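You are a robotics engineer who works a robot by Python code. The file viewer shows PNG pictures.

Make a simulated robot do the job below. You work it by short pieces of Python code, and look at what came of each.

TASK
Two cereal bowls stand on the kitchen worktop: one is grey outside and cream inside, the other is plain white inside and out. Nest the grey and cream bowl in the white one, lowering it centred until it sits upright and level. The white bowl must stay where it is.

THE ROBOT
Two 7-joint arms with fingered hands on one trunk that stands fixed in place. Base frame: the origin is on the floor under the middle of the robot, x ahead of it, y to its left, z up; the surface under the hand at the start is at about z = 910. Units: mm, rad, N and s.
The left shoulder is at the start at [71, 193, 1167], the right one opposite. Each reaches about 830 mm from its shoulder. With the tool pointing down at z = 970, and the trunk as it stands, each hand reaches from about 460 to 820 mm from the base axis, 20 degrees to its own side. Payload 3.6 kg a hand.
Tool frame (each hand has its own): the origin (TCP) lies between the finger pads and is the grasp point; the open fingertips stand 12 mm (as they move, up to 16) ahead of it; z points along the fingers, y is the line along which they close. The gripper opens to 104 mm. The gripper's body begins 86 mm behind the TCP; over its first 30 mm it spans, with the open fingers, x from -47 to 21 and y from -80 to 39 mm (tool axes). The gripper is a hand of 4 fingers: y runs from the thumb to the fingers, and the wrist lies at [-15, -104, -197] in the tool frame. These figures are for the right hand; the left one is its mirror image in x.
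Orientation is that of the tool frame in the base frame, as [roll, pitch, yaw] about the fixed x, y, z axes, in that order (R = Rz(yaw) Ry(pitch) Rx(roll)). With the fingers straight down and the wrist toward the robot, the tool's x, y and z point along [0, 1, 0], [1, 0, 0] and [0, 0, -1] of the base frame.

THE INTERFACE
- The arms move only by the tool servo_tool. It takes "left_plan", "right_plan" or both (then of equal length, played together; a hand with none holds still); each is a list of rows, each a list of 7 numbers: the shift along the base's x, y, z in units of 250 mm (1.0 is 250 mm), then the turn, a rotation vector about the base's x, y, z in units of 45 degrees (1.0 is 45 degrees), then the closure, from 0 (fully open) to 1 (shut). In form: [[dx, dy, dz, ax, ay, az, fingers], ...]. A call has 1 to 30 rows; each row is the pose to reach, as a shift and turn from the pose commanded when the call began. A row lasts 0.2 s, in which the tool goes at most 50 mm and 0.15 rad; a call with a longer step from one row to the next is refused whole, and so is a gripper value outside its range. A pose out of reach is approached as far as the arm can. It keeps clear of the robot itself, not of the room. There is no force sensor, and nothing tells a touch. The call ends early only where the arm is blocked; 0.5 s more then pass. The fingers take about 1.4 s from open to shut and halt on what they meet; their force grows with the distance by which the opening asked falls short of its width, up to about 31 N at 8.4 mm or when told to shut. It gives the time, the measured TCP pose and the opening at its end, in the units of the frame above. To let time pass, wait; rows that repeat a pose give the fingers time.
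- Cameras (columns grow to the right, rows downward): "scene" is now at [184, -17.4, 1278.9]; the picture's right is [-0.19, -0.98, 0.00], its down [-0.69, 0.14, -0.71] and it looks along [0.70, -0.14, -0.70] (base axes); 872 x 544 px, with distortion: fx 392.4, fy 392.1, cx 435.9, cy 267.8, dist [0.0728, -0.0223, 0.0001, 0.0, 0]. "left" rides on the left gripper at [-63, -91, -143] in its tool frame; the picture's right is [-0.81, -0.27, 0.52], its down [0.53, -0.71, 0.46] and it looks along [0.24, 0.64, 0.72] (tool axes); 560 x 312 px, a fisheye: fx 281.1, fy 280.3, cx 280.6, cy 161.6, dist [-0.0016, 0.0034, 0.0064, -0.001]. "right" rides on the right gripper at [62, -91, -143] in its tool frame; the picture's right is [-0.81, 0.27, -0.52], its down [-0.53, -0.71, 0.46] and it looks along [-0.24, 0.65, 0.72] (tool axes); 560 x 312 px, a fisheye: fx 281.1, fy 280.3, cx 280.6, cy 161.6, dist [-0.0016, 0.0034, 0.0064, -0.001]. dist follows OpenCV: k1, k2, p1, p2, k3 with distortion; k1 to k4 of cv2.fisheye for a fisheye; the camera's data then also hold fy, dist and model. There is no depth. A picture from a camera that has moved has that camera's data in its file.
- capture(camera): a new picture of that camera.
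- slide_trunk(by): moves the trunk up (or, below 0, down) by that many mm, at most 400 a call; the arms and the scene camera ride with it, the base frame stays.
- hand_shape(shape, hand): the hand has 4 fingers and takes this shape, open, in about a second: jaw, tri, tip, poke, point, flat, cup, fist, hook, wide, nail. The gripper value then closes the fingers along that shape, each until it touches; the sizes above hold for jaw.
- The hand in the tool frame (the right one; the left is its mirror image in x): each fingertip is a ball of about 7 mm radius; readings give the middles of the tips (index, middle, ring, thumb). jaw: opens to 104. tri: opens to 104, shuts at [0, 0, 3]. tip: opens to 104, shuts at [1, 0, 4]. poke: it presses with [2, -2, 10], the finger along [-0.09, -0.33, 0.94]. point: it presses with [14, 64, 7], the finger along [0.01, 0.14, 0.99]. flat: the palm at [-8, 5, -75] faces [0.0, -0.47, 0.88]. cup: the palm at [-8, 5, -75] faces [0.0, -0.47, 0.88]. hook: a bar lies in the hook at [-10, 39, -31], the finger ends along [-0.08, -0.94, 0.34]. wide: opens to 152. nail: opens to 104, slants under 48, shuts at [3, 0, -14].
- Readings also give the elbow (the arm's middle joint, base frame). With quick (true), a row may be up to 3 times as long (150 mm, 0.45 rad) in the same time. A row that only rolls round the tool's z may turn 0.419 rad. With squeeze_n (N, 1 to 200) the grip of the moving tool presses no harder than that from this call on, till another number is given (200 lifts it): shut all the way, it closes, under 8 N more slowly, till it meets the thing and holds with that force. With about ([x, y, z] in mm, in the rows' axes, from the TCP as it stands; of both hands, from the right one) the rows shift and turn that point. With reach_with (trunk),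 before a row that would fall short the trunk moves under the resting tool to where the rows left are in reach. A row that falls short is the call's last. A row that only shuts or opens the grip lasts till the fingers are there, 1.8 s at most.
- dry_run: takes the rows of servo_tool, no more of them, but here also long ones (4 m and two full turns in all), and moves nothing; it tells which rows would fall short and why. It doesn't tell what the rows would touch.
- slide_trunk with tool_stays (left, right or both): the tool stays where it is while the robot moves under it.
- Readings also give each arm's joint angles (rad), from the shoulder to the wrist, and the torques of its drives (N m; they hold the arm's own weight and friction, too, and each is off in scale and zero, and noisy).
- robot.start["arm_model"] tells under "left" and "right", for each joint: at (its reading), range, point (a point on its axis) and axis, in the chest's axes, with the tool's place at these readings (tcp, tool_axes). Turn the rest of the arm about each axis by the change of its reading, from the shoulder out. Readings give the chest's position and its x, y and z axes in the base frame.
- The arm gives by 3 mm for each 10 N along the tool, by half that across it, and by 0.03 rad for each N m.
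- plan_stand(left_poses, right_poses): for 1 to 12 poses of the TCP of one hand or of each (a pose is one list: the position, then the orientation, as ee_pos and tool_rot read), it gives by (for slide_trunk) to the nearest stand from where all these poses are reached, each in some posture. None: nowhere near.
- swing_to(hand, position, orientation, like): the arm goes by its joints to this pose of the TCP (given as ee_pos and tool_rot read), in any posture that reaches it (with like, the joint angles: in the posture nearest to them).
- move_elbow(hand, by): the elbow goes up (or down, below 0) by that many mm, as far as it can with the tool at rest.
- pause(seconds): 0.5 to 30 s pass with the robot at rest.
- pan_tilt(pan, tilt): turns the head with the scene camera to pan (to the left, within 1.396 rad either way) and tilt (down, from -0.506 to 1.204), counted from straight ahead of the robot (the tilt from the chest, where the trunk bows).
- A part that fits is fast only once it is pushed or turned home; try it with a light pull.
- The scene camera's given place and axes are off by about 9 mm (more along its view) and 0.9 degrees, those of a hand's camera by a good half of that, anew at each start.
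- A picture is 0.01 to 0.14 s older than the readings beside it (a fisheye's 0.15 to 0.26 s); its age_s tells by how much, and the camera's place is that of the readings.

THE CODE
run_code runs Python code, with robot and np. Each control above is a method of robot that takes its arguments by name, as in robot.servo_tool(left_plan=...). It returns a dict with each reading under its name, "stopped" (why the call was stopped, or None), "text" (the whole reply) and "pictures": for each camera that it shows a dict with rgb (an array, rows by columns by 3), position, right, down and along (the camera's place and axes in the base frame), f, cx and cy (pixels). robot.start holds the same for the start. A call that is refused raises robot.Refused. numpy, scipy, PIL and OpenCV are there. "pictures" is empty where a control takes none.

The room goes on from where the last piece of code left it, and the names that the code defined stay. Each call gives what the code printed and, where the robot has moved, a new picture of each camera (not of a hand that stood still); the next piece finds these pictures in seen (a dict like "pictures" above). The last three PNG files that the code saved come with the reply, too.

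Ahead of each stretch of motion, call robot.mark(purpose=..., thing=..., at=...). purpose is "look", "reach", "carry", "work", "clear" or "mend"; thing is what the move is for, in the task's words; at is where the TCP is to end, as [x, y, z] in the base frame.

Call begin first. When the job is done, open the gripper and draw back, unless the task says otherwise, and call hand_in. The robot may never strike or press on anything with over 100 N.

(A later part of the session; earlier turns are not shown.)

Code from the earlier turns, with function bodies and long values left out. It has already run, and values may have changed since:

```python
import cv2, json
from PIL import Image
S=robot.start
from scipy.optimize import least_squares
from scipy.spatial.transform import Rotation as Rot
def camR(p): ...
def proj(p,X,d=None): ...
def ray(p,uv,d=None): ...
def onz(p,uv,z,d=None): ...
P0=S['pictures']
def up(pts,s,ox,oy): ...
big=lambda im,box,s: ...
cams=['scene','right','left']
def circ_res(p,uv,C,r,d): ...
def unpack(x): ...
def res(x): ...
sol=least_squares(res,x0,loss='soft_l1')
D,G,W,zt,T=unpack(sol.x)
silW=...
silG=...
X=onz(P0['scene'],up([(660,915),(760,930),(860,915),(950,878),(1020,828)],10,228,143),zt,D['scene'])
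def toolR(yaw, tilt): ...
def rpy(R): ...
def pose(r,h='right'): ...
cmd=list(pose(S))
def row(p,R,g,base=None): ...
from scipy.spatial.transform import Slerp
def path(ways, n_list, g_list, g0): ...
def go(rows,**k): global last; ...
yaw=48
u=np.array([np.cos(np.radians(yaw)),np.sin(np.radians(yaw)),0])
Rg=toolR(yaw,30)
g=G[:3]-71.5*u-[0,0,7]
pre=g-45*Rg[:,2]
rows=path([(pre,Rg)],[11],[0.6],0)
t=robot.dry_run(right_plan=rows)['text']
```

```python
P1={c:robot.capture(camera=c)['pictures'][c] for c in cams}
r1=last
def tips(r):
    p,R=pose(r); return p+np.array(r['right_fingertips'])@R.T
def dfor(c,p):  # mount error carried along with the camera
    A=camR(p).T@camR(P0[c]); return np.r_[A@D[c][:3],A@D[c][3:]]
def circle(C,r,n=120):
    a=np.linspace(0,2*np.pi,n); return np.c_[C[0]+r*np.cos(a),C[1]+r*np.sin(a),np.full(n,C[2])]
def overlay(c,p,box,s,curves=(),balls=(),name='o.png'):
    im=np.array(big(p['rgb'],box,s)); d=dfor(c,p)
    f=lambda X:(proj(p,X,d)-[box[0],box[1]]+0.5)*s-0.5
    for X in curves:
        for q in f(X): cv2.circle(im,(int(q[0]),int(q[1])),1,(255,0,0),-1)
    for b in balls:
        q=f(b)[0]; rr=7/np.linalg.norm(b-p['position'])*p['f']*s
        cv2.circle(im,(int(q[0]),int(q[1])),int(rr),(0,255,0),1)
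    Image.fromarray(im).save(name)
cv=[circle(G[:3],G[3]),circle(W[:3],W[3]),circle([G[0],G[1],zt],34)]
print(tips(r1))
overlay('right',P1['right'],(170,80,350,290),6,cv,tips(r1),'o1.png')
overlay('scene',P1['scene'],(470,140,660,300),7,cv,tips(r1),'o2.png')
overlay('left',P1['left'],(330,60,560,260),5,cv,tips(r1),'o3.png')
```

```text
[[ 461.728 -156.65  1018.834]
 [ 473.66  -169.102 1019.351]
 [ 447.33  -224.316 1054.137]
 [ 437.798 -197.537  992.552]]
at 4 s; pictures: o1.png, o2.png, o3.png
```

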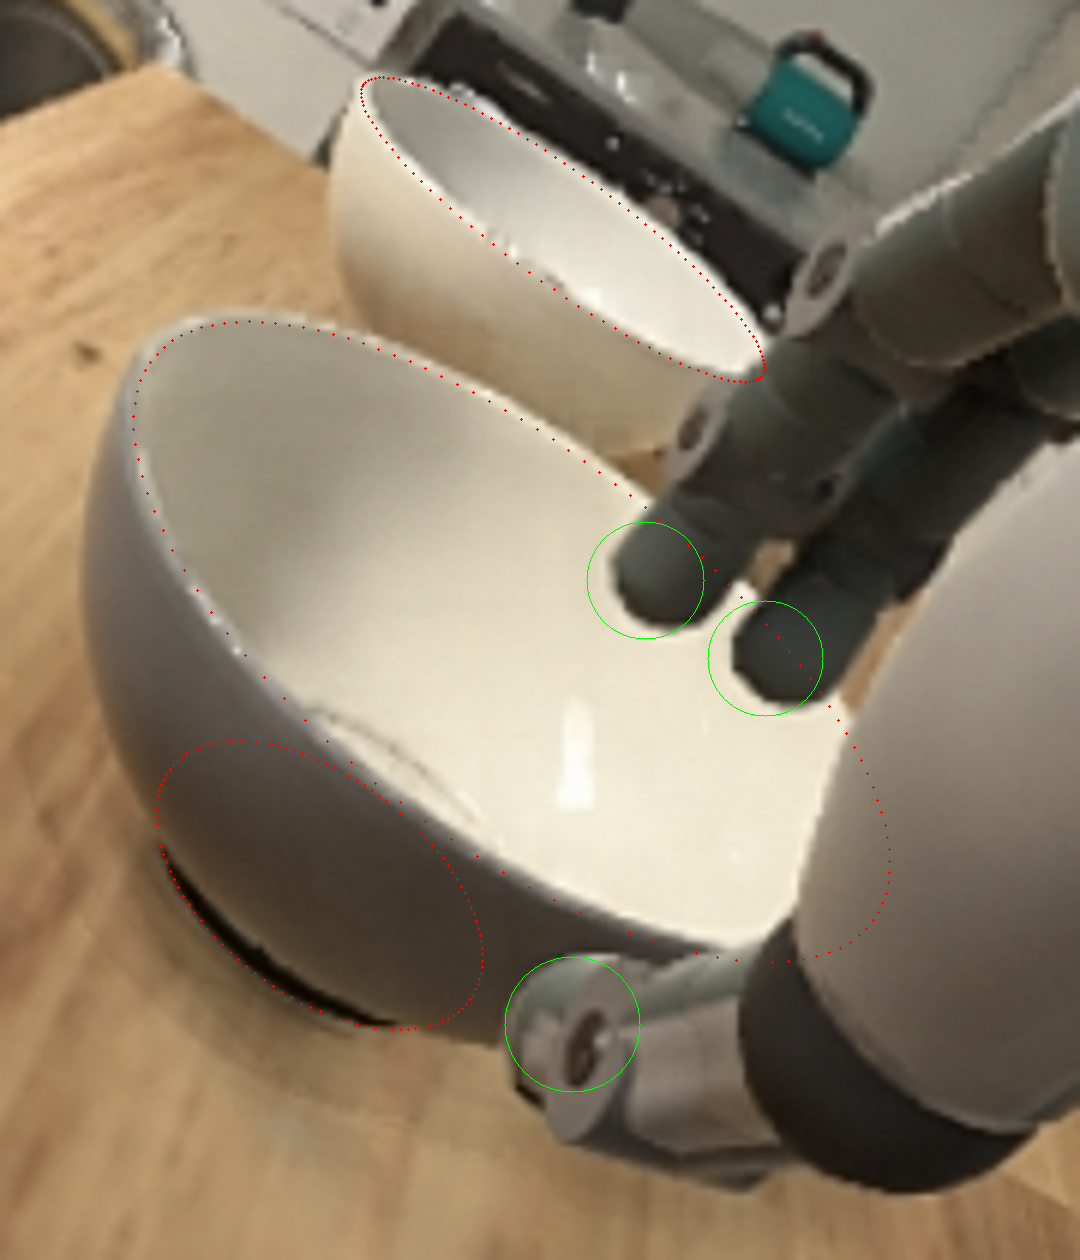

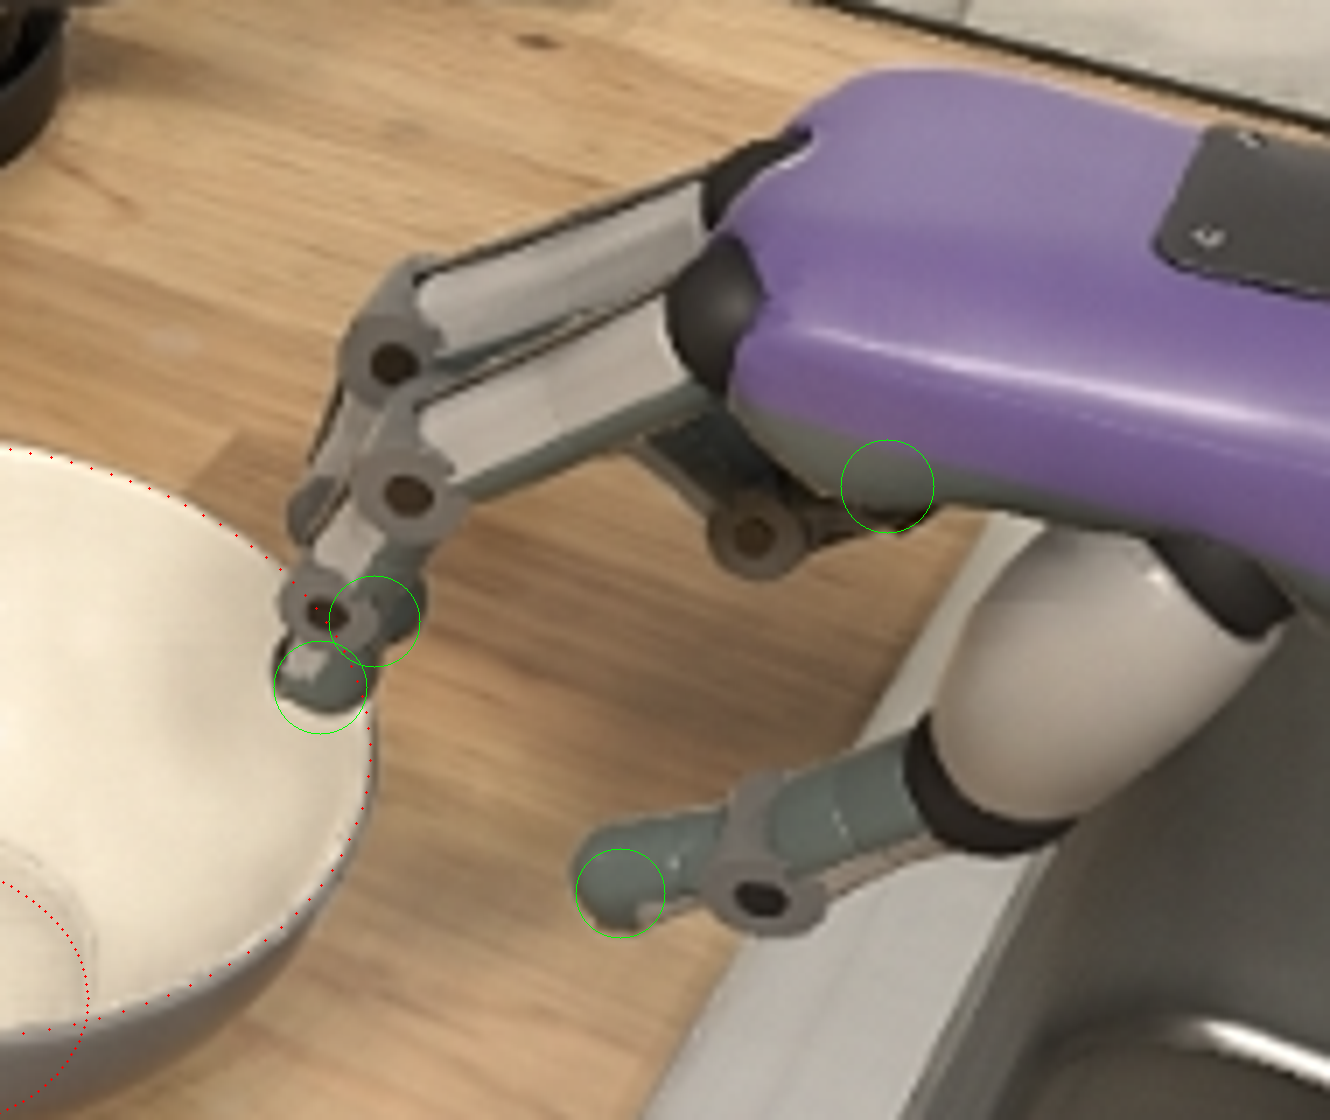

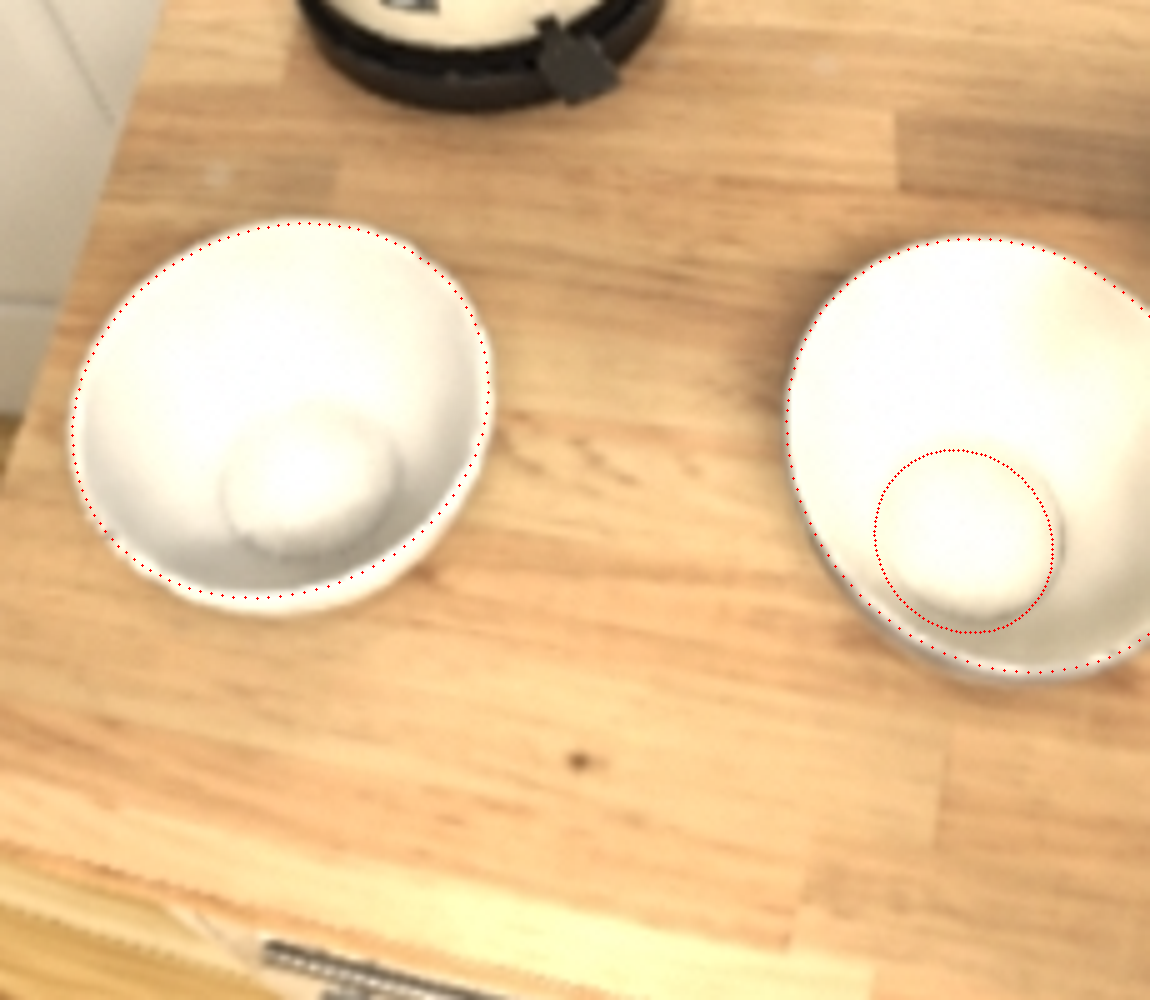

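```python
obs1={'G':up([(128,410),(140,355),(190,323),(250,316),(340,330),(440,370),(540,425),(630,492),(150,495),(200,595),(270,685),(360,765),(470,843),(580,905),(680,940)],6,170,80),
'W':up([(362,92),(385,78),(440,92),(520,138),(620,203),(700,272),(755,340),(745,378),(660,350),(570,295),(480,228),(400,153)],6,170,80),
'Gf':up([(160,850),(185,905),(240,962),(310,1005),(380,1025)],6,170,80)}
def circ_res2(p,uv,X,d):
    q=proj(p,X,d); out=[]
    for w in uv:
        i=np.argmin(((q[:-1]-w)**2).sum(1)); t=q[i+1]-q[i-1 if i>0 else -2]; t/=np.linalg.norm(t); e=w-q[i]
        out.append(e[0]*t[1]-e[1]*t[0])
    return np.array(out)
A1=camR(P1['right']).T@camR(P0['right']); T1=tips(r1)
def res2(x):
    r=list(res(x[:-3])); D,G,W,zt,T=unpack(x[:-3]); e=x[-3:]/1000
    d=np.r_[A1@D['right'][:3],A1@D['right'][3:]+e]; r+=list(e/0.002)
    p=P1['right']
    r+=list(circ_res2(p,obs1['G'],circle(G[:3],G[3],720),d)/0.7)
    r+=list(circ_res2(p,obs1['W'],circle(W[:3],W[3],720),d)/0.7)
    r+=list(circ_res2(p,obs1['Gf'],circle([G[0],G[1],zt],34,720),d)/1.2)
    r+=list((proj(p,[*T[0],zt],d)[0]-up([(87,351)],6,170,80)[0])/0.7)
    r+=list((proj(p,T1[[0,1,3]],d)-up([(668,575),(787,652),(570,1020)],6,170,80)).ravel()/2.5)
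    r+=list((proj(P1['scene'],T1[[0,1,3]],D['scene'])-up([(325,670),(383,602),(620,875)],7,470,140)).ravel()/1.3)
    return np.array(r)
sol2=least_squares(res2,np.r_[sol.x,0,0,0],loss='soft_l1',diff_step=None,x_scale=1.0)
D,G,W,zt,T=unpack(sol2.x[:-3])
print(D,sol2.x[-3:]);print('G',G,'W',W,'zt',zt,'rms',sol2.fun.std(),sol2.fun[-12:])
cov=np.linalg.inv(sol2.jac.T@sol2.jac);print(np.sqrt(np.diag(cov))[18:31])
cv=[circle(G[:3],G[3]),circle(W[:3],W[3]),circle([G[0],G[1],zt],34)]
overlay('right',P1['right'],(170,80,350,290),6,cv,tips(r1),'o1.png')
```

```text
{'scene': array([-0.204, -0.212, -3.439,  0.001,  0.009, -0.007]), 'right': array([ 0.064,  0.282, -3.503, -0.012,  0.005,  0.004]), 'left': array([-3.389,  1.26 ,  4.367,  0.003,  0.006, -0.003])} [ 0.652 -0.678  0.556]
G [ 512.777 -110.786  976.652   73.566  919.015   34.013] W [674.994  74.384 976.386  73.541 919.449  33.295] zt 908.0489730916224 rms 0.5392823480222716 [-0.505 -0.284 -0.398 -0.211  1.337 -0.371  0.069  0.175 -0.349  0.386  0.561  0.268]
[0.991 0.846 0.88  0.356 1.244 0.383 1.88  1.701 1.151 0.421 1.571 0.573 1.233]
at 4 s; pictures: o1.png
```

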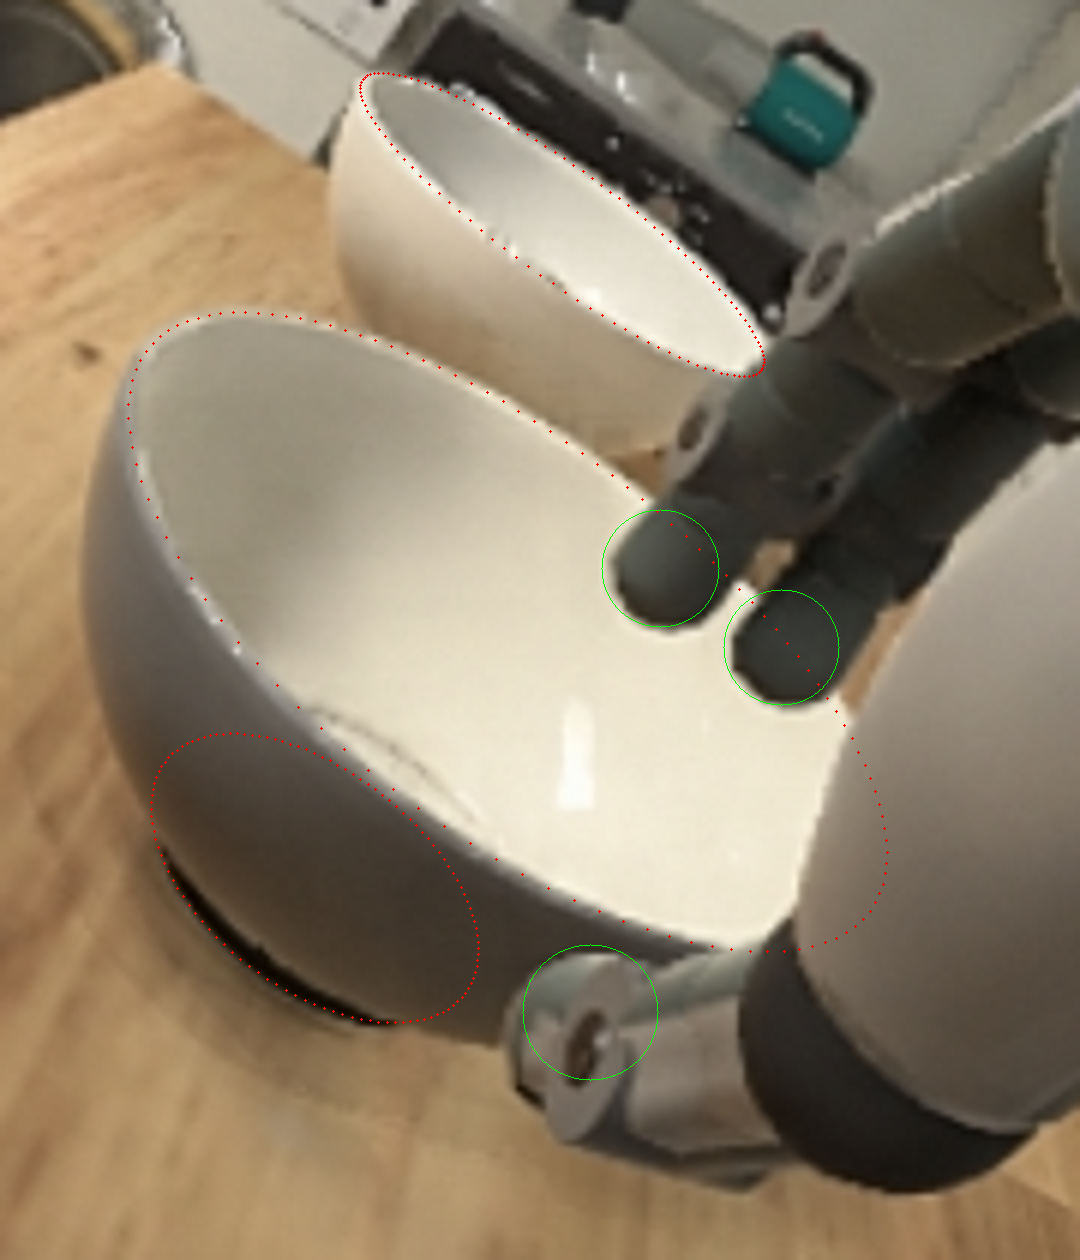

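```python
def intool(uv,x,r=r1,c='scene',P=None):
    p,R=pose(r); o,v=ray((P or P1)[c],uv,D[c]); o=(o-p)@R; v=v@R
    return o+v*((x-o[0])/v[:,0])[:,None]
print('index knuckle,PIP,DIP',intool(up([(715,300),(408,493),(327,615)],7,470,140),17),'tip',intool(up([(325,670)],7,470,140),9.4))
print('thumb IP',intool(up([(762,897)],7,470,140),9),intool(up([(620,875)],7,470,140),0))
for tilt in (35,40,45):
    R=toolR(yaw,tilt)
    g=np.r_[G[:2],967.2]-71.2*u-3.5*R[:,2]; w=g+W[:3]-G[:3]+[0,0,18]
    print(tilt,robot.dry_run(right_plan=[row(p,R,0.6) for p in [g,g+[0,0,90],w+[0,0,72],w,w-50*u+[0,0,60]]])['text'])
```

```text
index knuckle,PIP,DIP [[ 17.     33.504 -82.397]
 [ 17.     40.224 -33.851]
 [ 17.     34.96   -9.89 ]] tip [[ 9.4   27.836  4.26 ]]
thumb IP [[  9.    -35.216 -17.425]] [[  0.    -24.868   3.941]]
35 every row is in reach
right fingertips at the last pose, as now bent (base frame): [[601.0, 6.0, 1060.0], [614.0, -6.0, 1060.0], [585.0, -63.0, 1090.0], [578.0, -32.0, 1031.0]]
40 right hand would fall short: row 1 (row 1: the arm can't take that pose from this posture; short by 18.0 mm and 0.07 rad; another posture of the arm reaches the last pose; with reach_with the robot looks for a place from which the rows are in reach)
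right fingertips at the last pose, as now bent (base frame): [[600.0, 5.0, 1062.0], [614.0, -7.0, 1062.0], [582.0, -65.0, 1086.0], [579.0, -31.0, 1029.0]]
45 right hand would fall short: row 1, 2 (row 1: the arm can't take that pose from this posture; short by 28.0 mm and 0.175 rad; another posture of the arm reaches the last pose; with reach_with the robot looks for a place from which the rows are in reach)
right fingertips at the last pose, as now bent (base frame): [[599.0, 4.0, 1064.0], [612.0, -8.0, 1064.0], [580.0, -68.0, 1082.0], [580.0, -30.0, 1027.0]]
at 4 s; pictures: scene
```

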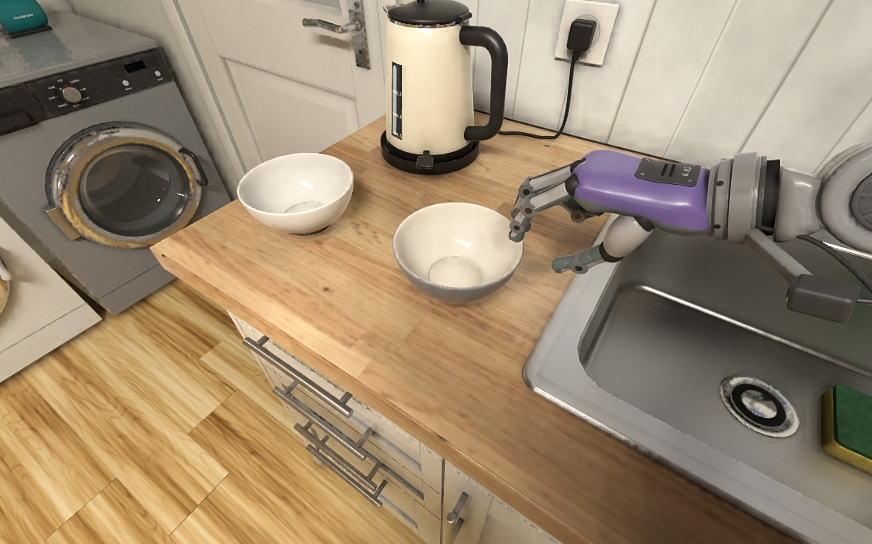

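```python
Rg=toolR(yaw,35)
bias=cmd[0]-pose(r1)[0]
g=np.r_[G[:2],967.0]-71.1*u-3.5*Rg[:,2]
rows=path([(g+bias,Rg)],[5],[0.62],0.6)
rows.append(rows[-1][:6]+[0.62]); rows.append(rows[-1][:6]+[1.0])
t=robot.dry_run(right_plan=rows)['text'];print(t)
if 'every row' in t:
    robot.mark(purpose='reach',thing='grey and cream bowl',at=g.tolist())
    r2=go(rows); print(g,tips(r2))
    P2={c:robot.capture(camera=c)['pictures'][c] for c in cams}
    overlay('right',P2['right'],(130,80,350,290),5,cv,tips(r2),'o1.png')
    overlay('scene',P2['scene'],(380,170,600,320),6,cv,tips(r2),'o2.png')
```

```text
every row is in reach
right fingertips at the last pose, as now bent (base frame): [[473.0, -141.0, 983.0], [487.0, -153.0, 983.0], [457.0, -210.0, 1013.0], [450.0, -180.0, 954.0]]
stopped None
clock 7.6
right_ee_pos [462.5, -165.3, 971.8]
right_tool_rot [2.535, -0.004, 2.406]
right_gripper_width 0.2
right_fingertips [[8.8, 7.3, 4.7], [-8.4, 7.8, 3.4], [-25.2, -6.5, -56.2], [-0.2, -6.8, 3.0]]
right_joint angles [-0.871, 1.679, 1.005, 2.239, 2.292, -0.04, -0.937]
right_joint torques [7.4, 2.59, 5.78, 1.26, 0.05, 0.58, 0.09]
right_elbow [129.4, -499.8, 1163.5]
chest position [53.1, -0.2, 1177.0]
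cmd [ 464.564 -164.797  970.744] [2.531 0.    2.409]
[ 463.858 -165.116  969.867] [[ 461.799 -152.962  972.135]
 [ 474.334 -164.753  973.42 ]
 [ 456.228 -210.037 1014.167]
 [ 460.028 -168.291  965.458]]
at 8 s; pictures: scene, right, o1.png, o2.png
```

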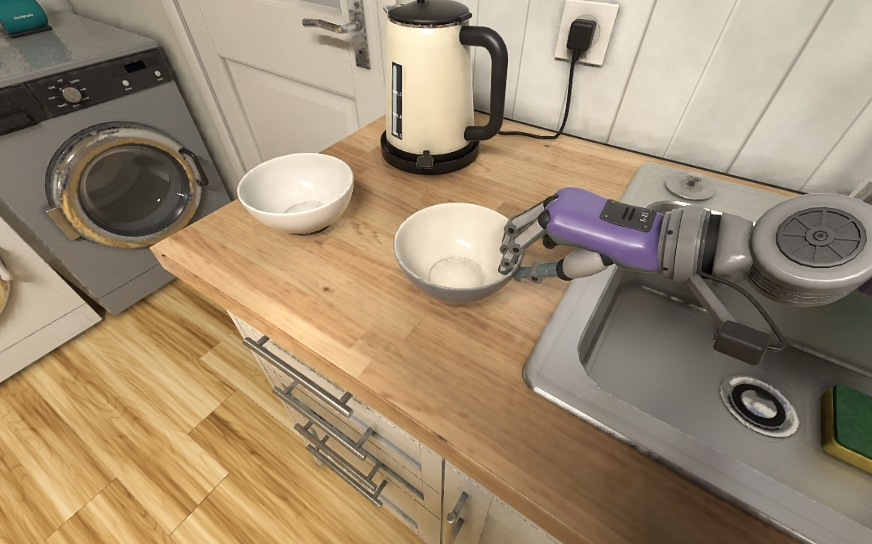

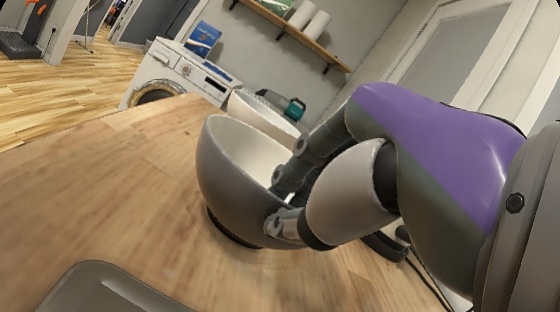

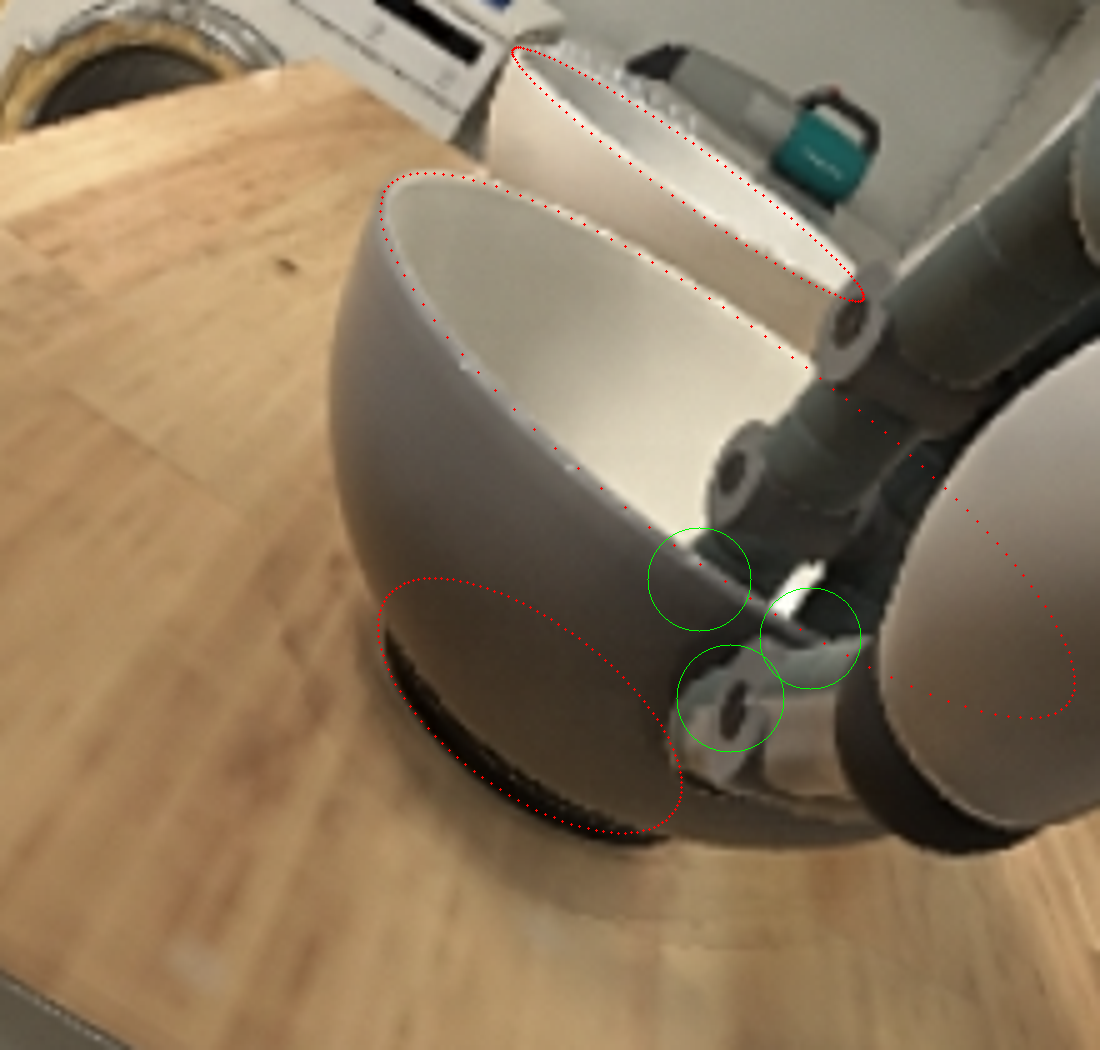

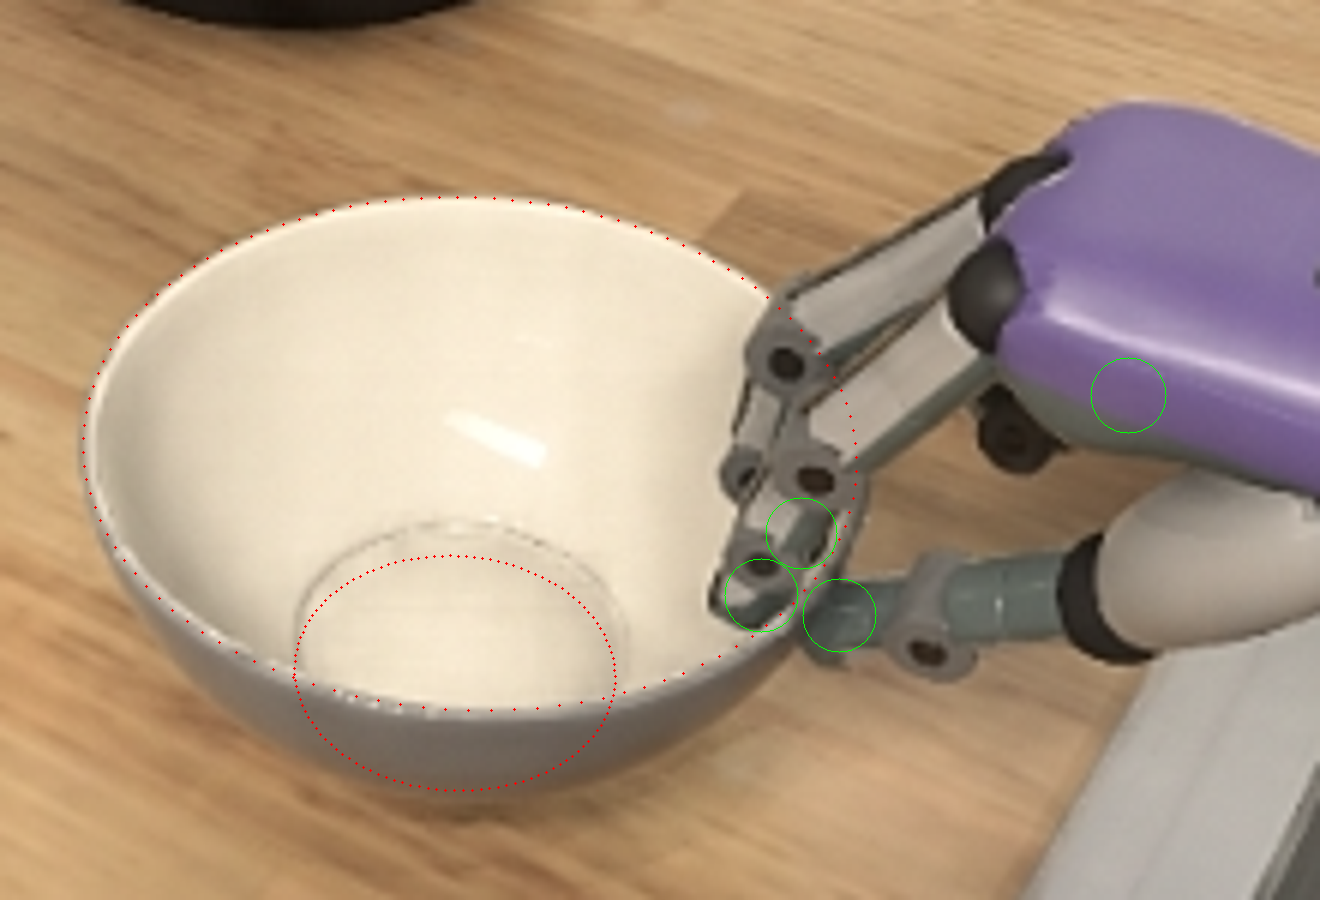

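```python
tgt=cmd[0]+[0,0,25]
robot.mark(purpose='carry',thing='grey and cream bowl',at=tgt.tolist())
r3=go(path([(tgt,Rg)],[4],[1],1))
P3={c:robot.capture(camera=c)['pictures'][c] for c in cams}
dz=pose(r3)[0]-pose(r2)[0]
cv3=[circle(G[:3]+dz,G[3]),circle(W[:3],W[3]),circle([G[0],G[1],zt]+dz,34)]
overlay('right',P3['right'],(130,80,350,290),5,cv3,tips(r3),'o1.png')
overlay('scene',P3['scene'],(380,160,600,320),6,cv3,tips(r3),'o2.png')
```

```text
stopped None
clock 9.7
right_ee_pos [464.2, -165.0, 997.0]
right_tool_rot [2.534, 0.0, 2.406]
right_gripper_width 0.2
right_fingertips [[10.4, 5.2, 4.0], [-8.7, 8.2, 4.0], [-25.0, -3.9, -65.6], [-1.2, -5.1, 2.2]]
right_joint angles [-0.478, 1.684, 0.682, 2.264, 2.093, -0.065, -0.672]
right_joint torques [8.68, 5.59, 7.29, 1.03, 0.2, 1.55, 0.14]
right_elbow [128.3, -498.8, 1174.3]
chest position [53.3, -0.1, 1177.0]
cmd [ 464.564 -164.797  995.744] [2.531 0.    2.409]
at 10 s; pictures: scene, right, o1.png, o2.png
```

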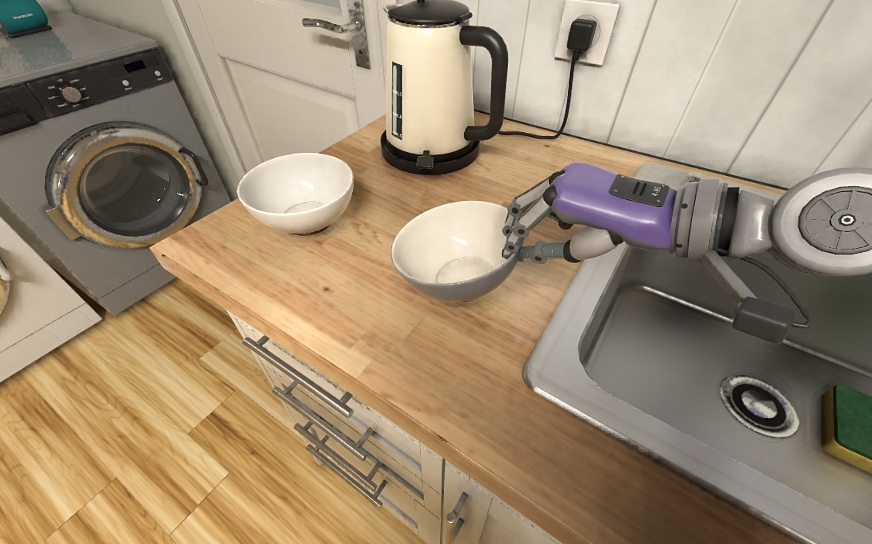

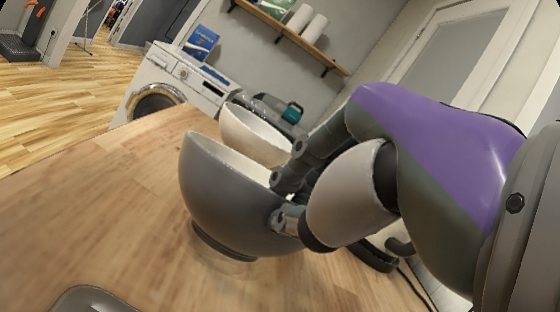

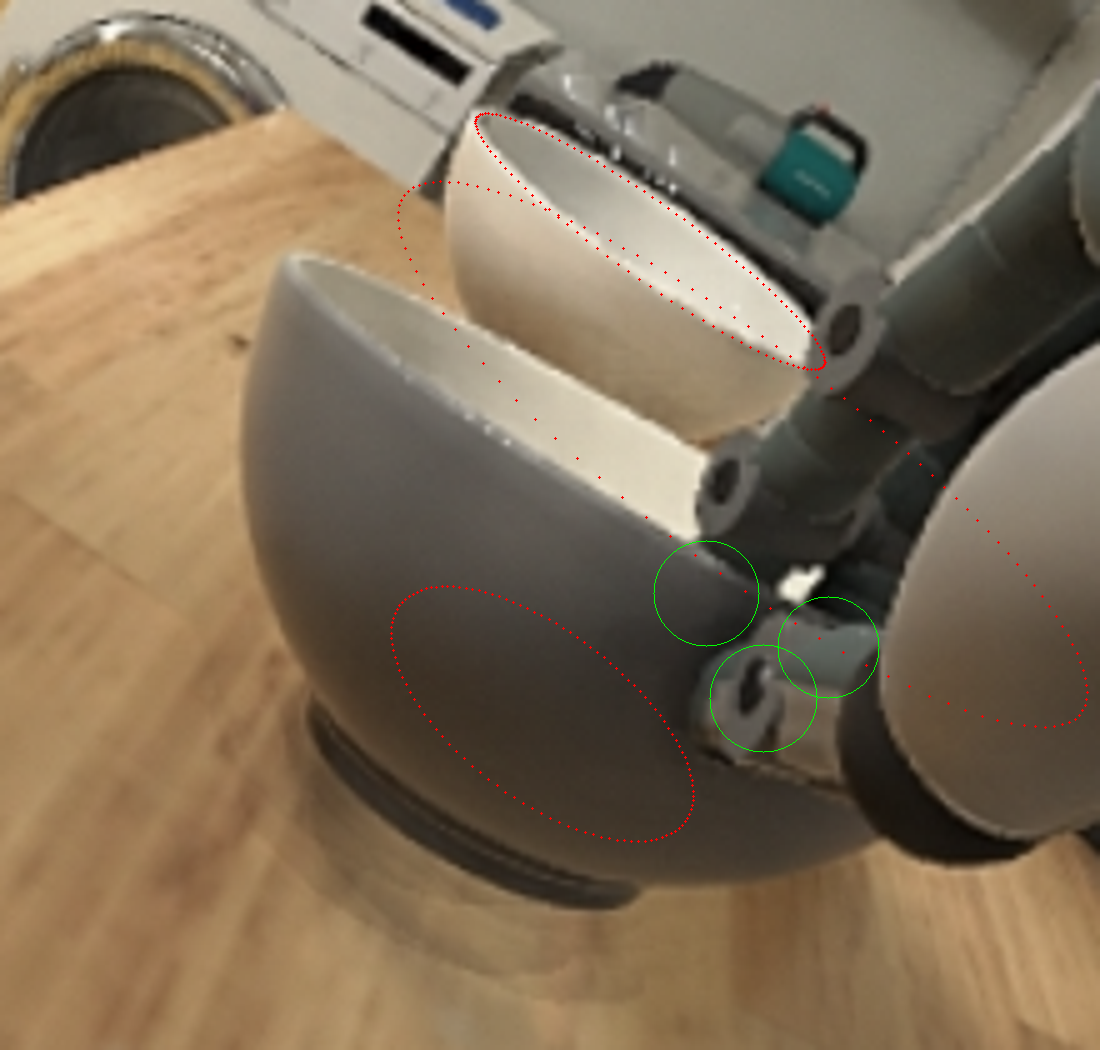

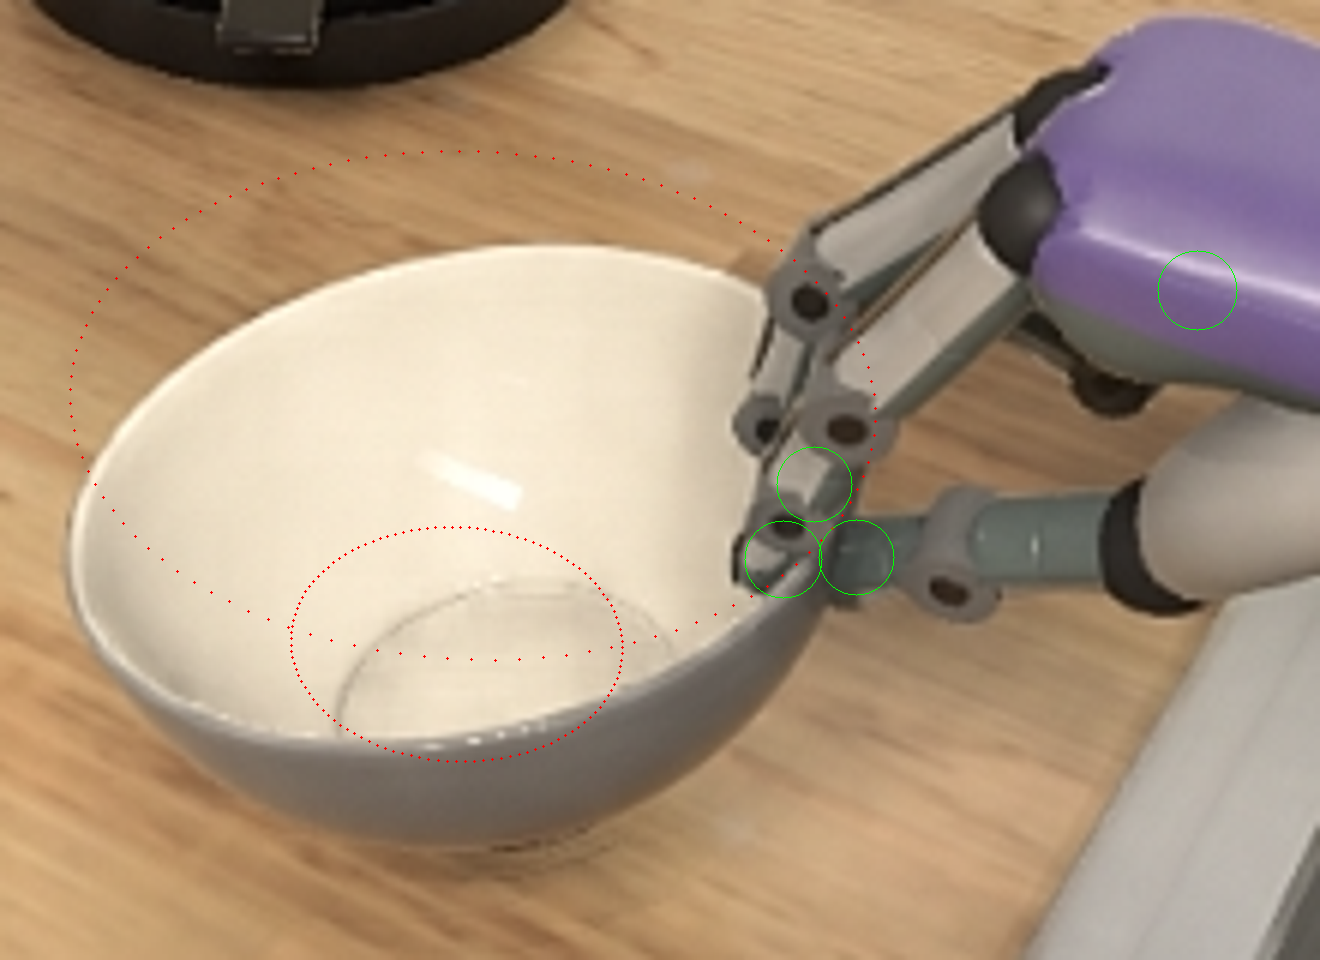

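```python
def bowlR(ab): return Rot.from_rotvec([ab[0],ab[1],0]).as_matrix()
def ring(q,r,dz=0,n=720): return circle([0,0,dz],r,n)@bowlR(q[3:5]).T+q[:3]
def fitbowl(P,ob,q0):
    def f(q):
        r=[]
        for (c,k),uv in ob.items():
            X={'rim':ring(q,73.55),'bot':ring(q,33.8,-57.4),'foot':ring(q,34,-68.5)}[k]
            r+=list(circ_res2(P[c],uv,X,dfor(c,P[c])))
        return np.array(r)
    s=least_squares(f,q0,loss='soft_l1',x_scale=[1,1,1,.01,.01]); return s.x,s.fun.std()
def report(q,r):
    B=bowlR(q[3:5]); n=B[:,2]; v=np.cross([0,0,1],u)
    print('centre',q[:3],'droop',np.degrees(np.arcsin(n@u)),'side',np.degrees(np.arcsin(n@v)),'foot low',ring(q,34,-68.5)[:,2].min())
    t=(tips(r)-q[:3])@B; print('tips r,depth',np.c_[np.hypot(t[:,0],t[:,1]),-t[:,2]][[0,1,3]].round(1).tolist())
ob={('scene','rim'):up([(76,550),(100,465),(180,378),(300,300),(420,260),(550,247),(680,263),(750,289),(110,640),(200,712),(330,745),(480,740),(620,700),(730,635)],6,380,160),
('scene','bot'):up([(338,720),(365,660),(430,610),(540,588),(620,603),(665,640)],6,380,160),
('right','rim'):up([(290,262),(320,258),(400,290),(500,340),(600,395),(690,448),(330,312),(405,375),(500,438),(600,497),(690,545)],5,130,80)}
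q3,e=fitbowl(P3,ob,np.r_[G[:3]+[0,0,8],-0.17,0.16]);print(e);report(q3,r3)
report(np.r_[G[:3],0,0],r2)
cv3=[ring(q3,73.55,0,120),ring(q3,34,-68.5,80)]
overlay('right',P3['right'],(130,80,350,290),5,cv3,tips(r3),'o1.png')
overlay('left',P3['left'],(330,60,560,260),5,cv3,tips(r3),'o3.png')
```

```text
0.6363601962983446
centre [ 505.959 -106.023  986.848] droop 12.64770637353953 side 2.9276440118236717 foot low 912.4577819992436
tips r,depth [[65.8, 4.6], [66.0, 3.4], [74.6, 11.6]]
centre [ 512.777 -110.786  976.652] droop 0.0 side 0.0 foot low 908.1517763986291
tips r,depth [[66.2, 4.5], [66.3, 3.2], [78.0, 11.2]]
at 10 s; pictures: o1.png, o3.png
```

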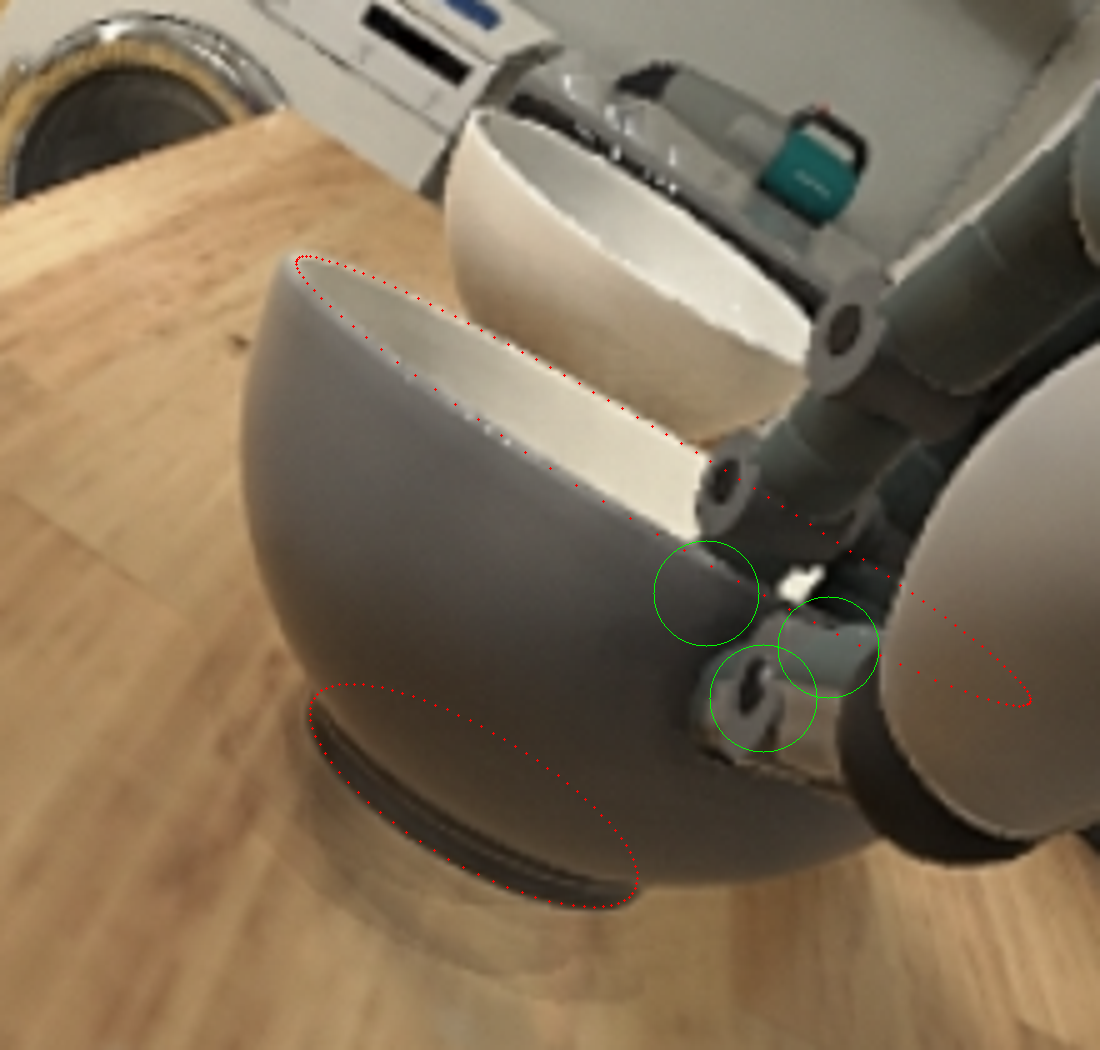

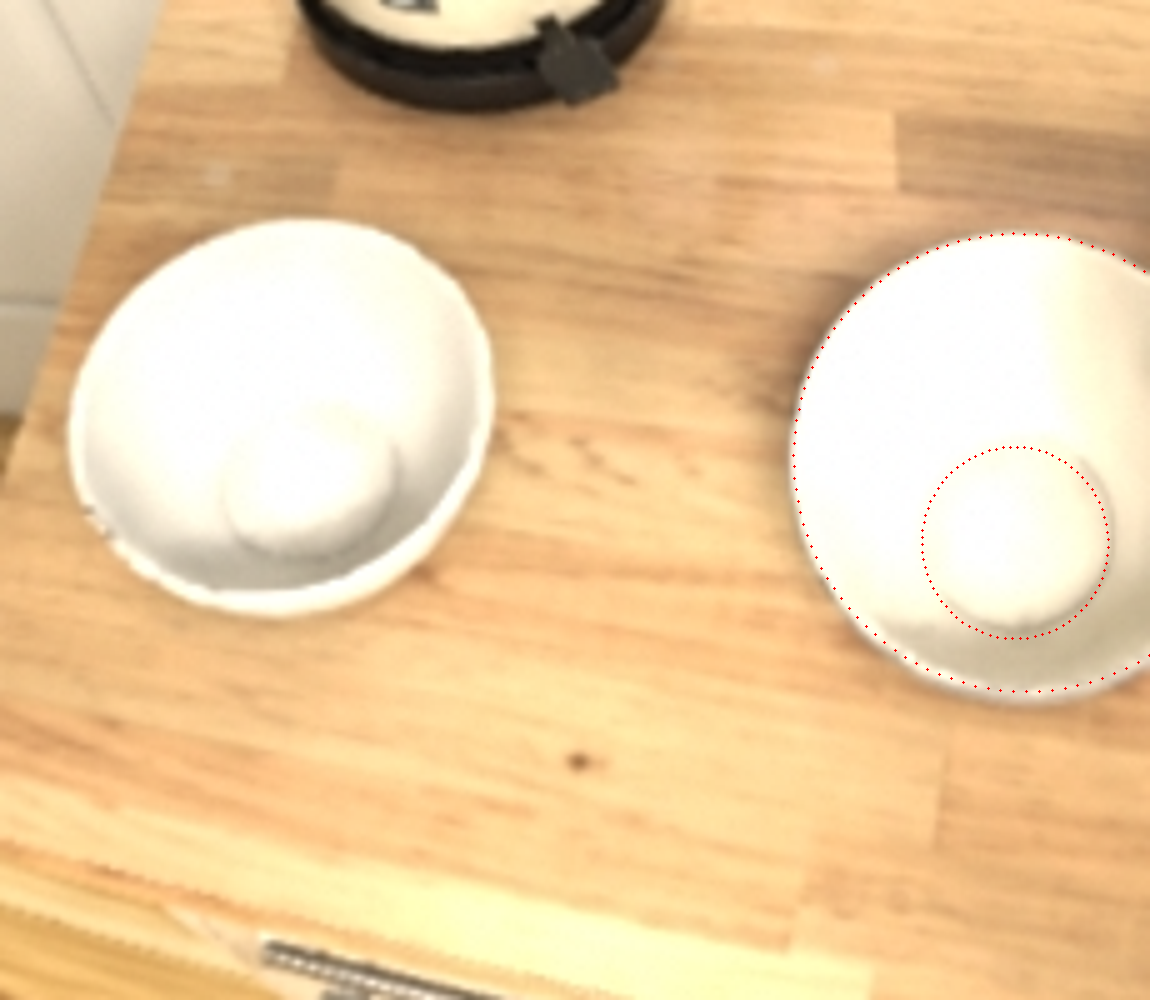

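```python
print(r3['pictures'].keys())
c=robot.capture(camera='right');print(c.get('clock'))
def flow(a,b,box):
    A=cv2.cvtColor(a,cv2.COLOR_RGB2GRAY)[box[1]:box[3],box[0]:box[2]].astype(np.float32);B=cv2.cvtColor(b,cv2.COLOR_RGB2GRAY)[box[1]:box[3],box[0]:box[2]].astype(np.float32)
    w=np.eye(2,3,dtype=np.float32); cv2.findTransformECC(A,B,w,cv2.MOTION_TRANSLATION); return w[:,2]
box=(180,125,215,160)
if 'right' in r3['pictures']: print(flow(r3['pictures']['right']['rgb'],P3['right']['rgb'],box),r3['pictures']['right']['age_s'])
print(flow(P3['right']['rgb'],c['pictures']['right']['rgb'],box))
p3,R3=pose(r3)
B3=bowlR(q3[3:5]); cT=R3.T@(q3[:3]-p3)
for extra in (0,2):
  v=np.cross([0,0,1],u)
  for dy in (0,-8):
    Rl=Rot.from_euler('z',dy,degrees=True).as_matrix()@Rot.from_rotvec(-v*np.radians(extra)).as_matrix()@B3.T@Rg
    seat=W[:3]+[0,0,14]-Rl@cT
    Rm=Slerp([0,1],Rot.from_matrix([Rg,Rl]))
    way=[(cmd[0]+[0,0,40],Rg),(cmd[0]+[20,22,68],Rm(0.2).as_matrix()),((cmd[0]+seat)/2+[0,0,72],Rm(0.6).as_matrix()),(seat+[0,0,68],Rl),(seat,Rl),(seat-40*u+[0,0,40],Rl)]
    print(extra,dy,seat,robot.dry_run(right_plan=[row(p,R,1) for p,R in way])['text'])
```

```text
dict_keys([])
None
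[0.025 0.01 ]
0 0 [633.175  14.935 983.892] every row is in reach
right fingertips at the last pose, as now bent (base frame): [[603.0, -3.0, 1027.0], [618.0, -15.0, 1027.0], [591.0, -72.0, 1064.0], [605.0, -17.0, 1019.0]]
0 -8 [625.309  21.333 983.892] every row is in reach
right fingertips at the last pose, as now bent (base frame): [[596.0, 3.0, 1027.0], [610.0, -11.0, 1027.0], [576.0, -63.0, 1064.0], [596.0, -11.0, 1019.0]]
2 0 [633.356  15.136 981.377] every row is in reach
right fingertips at the last pose, as now bent (base frame): [[603.0, -3.0, 1024.0], [618.0, -15.0, 1025.0], [590.0, -73.0, 1060.0], [605.0, -17.0, 1017.0]]
2 -8 [625.516  21.507 981.377] every row is in reach
right fingertips at the last pose, as now bent (base frame): [[597.0, 3.0, 1024.0], [610.0, -10.0, 1025.0], [575.0, -64.0, 1060.0], [597.0, -10.0, 1017.0]]
at 10 s; pictures: scene
```

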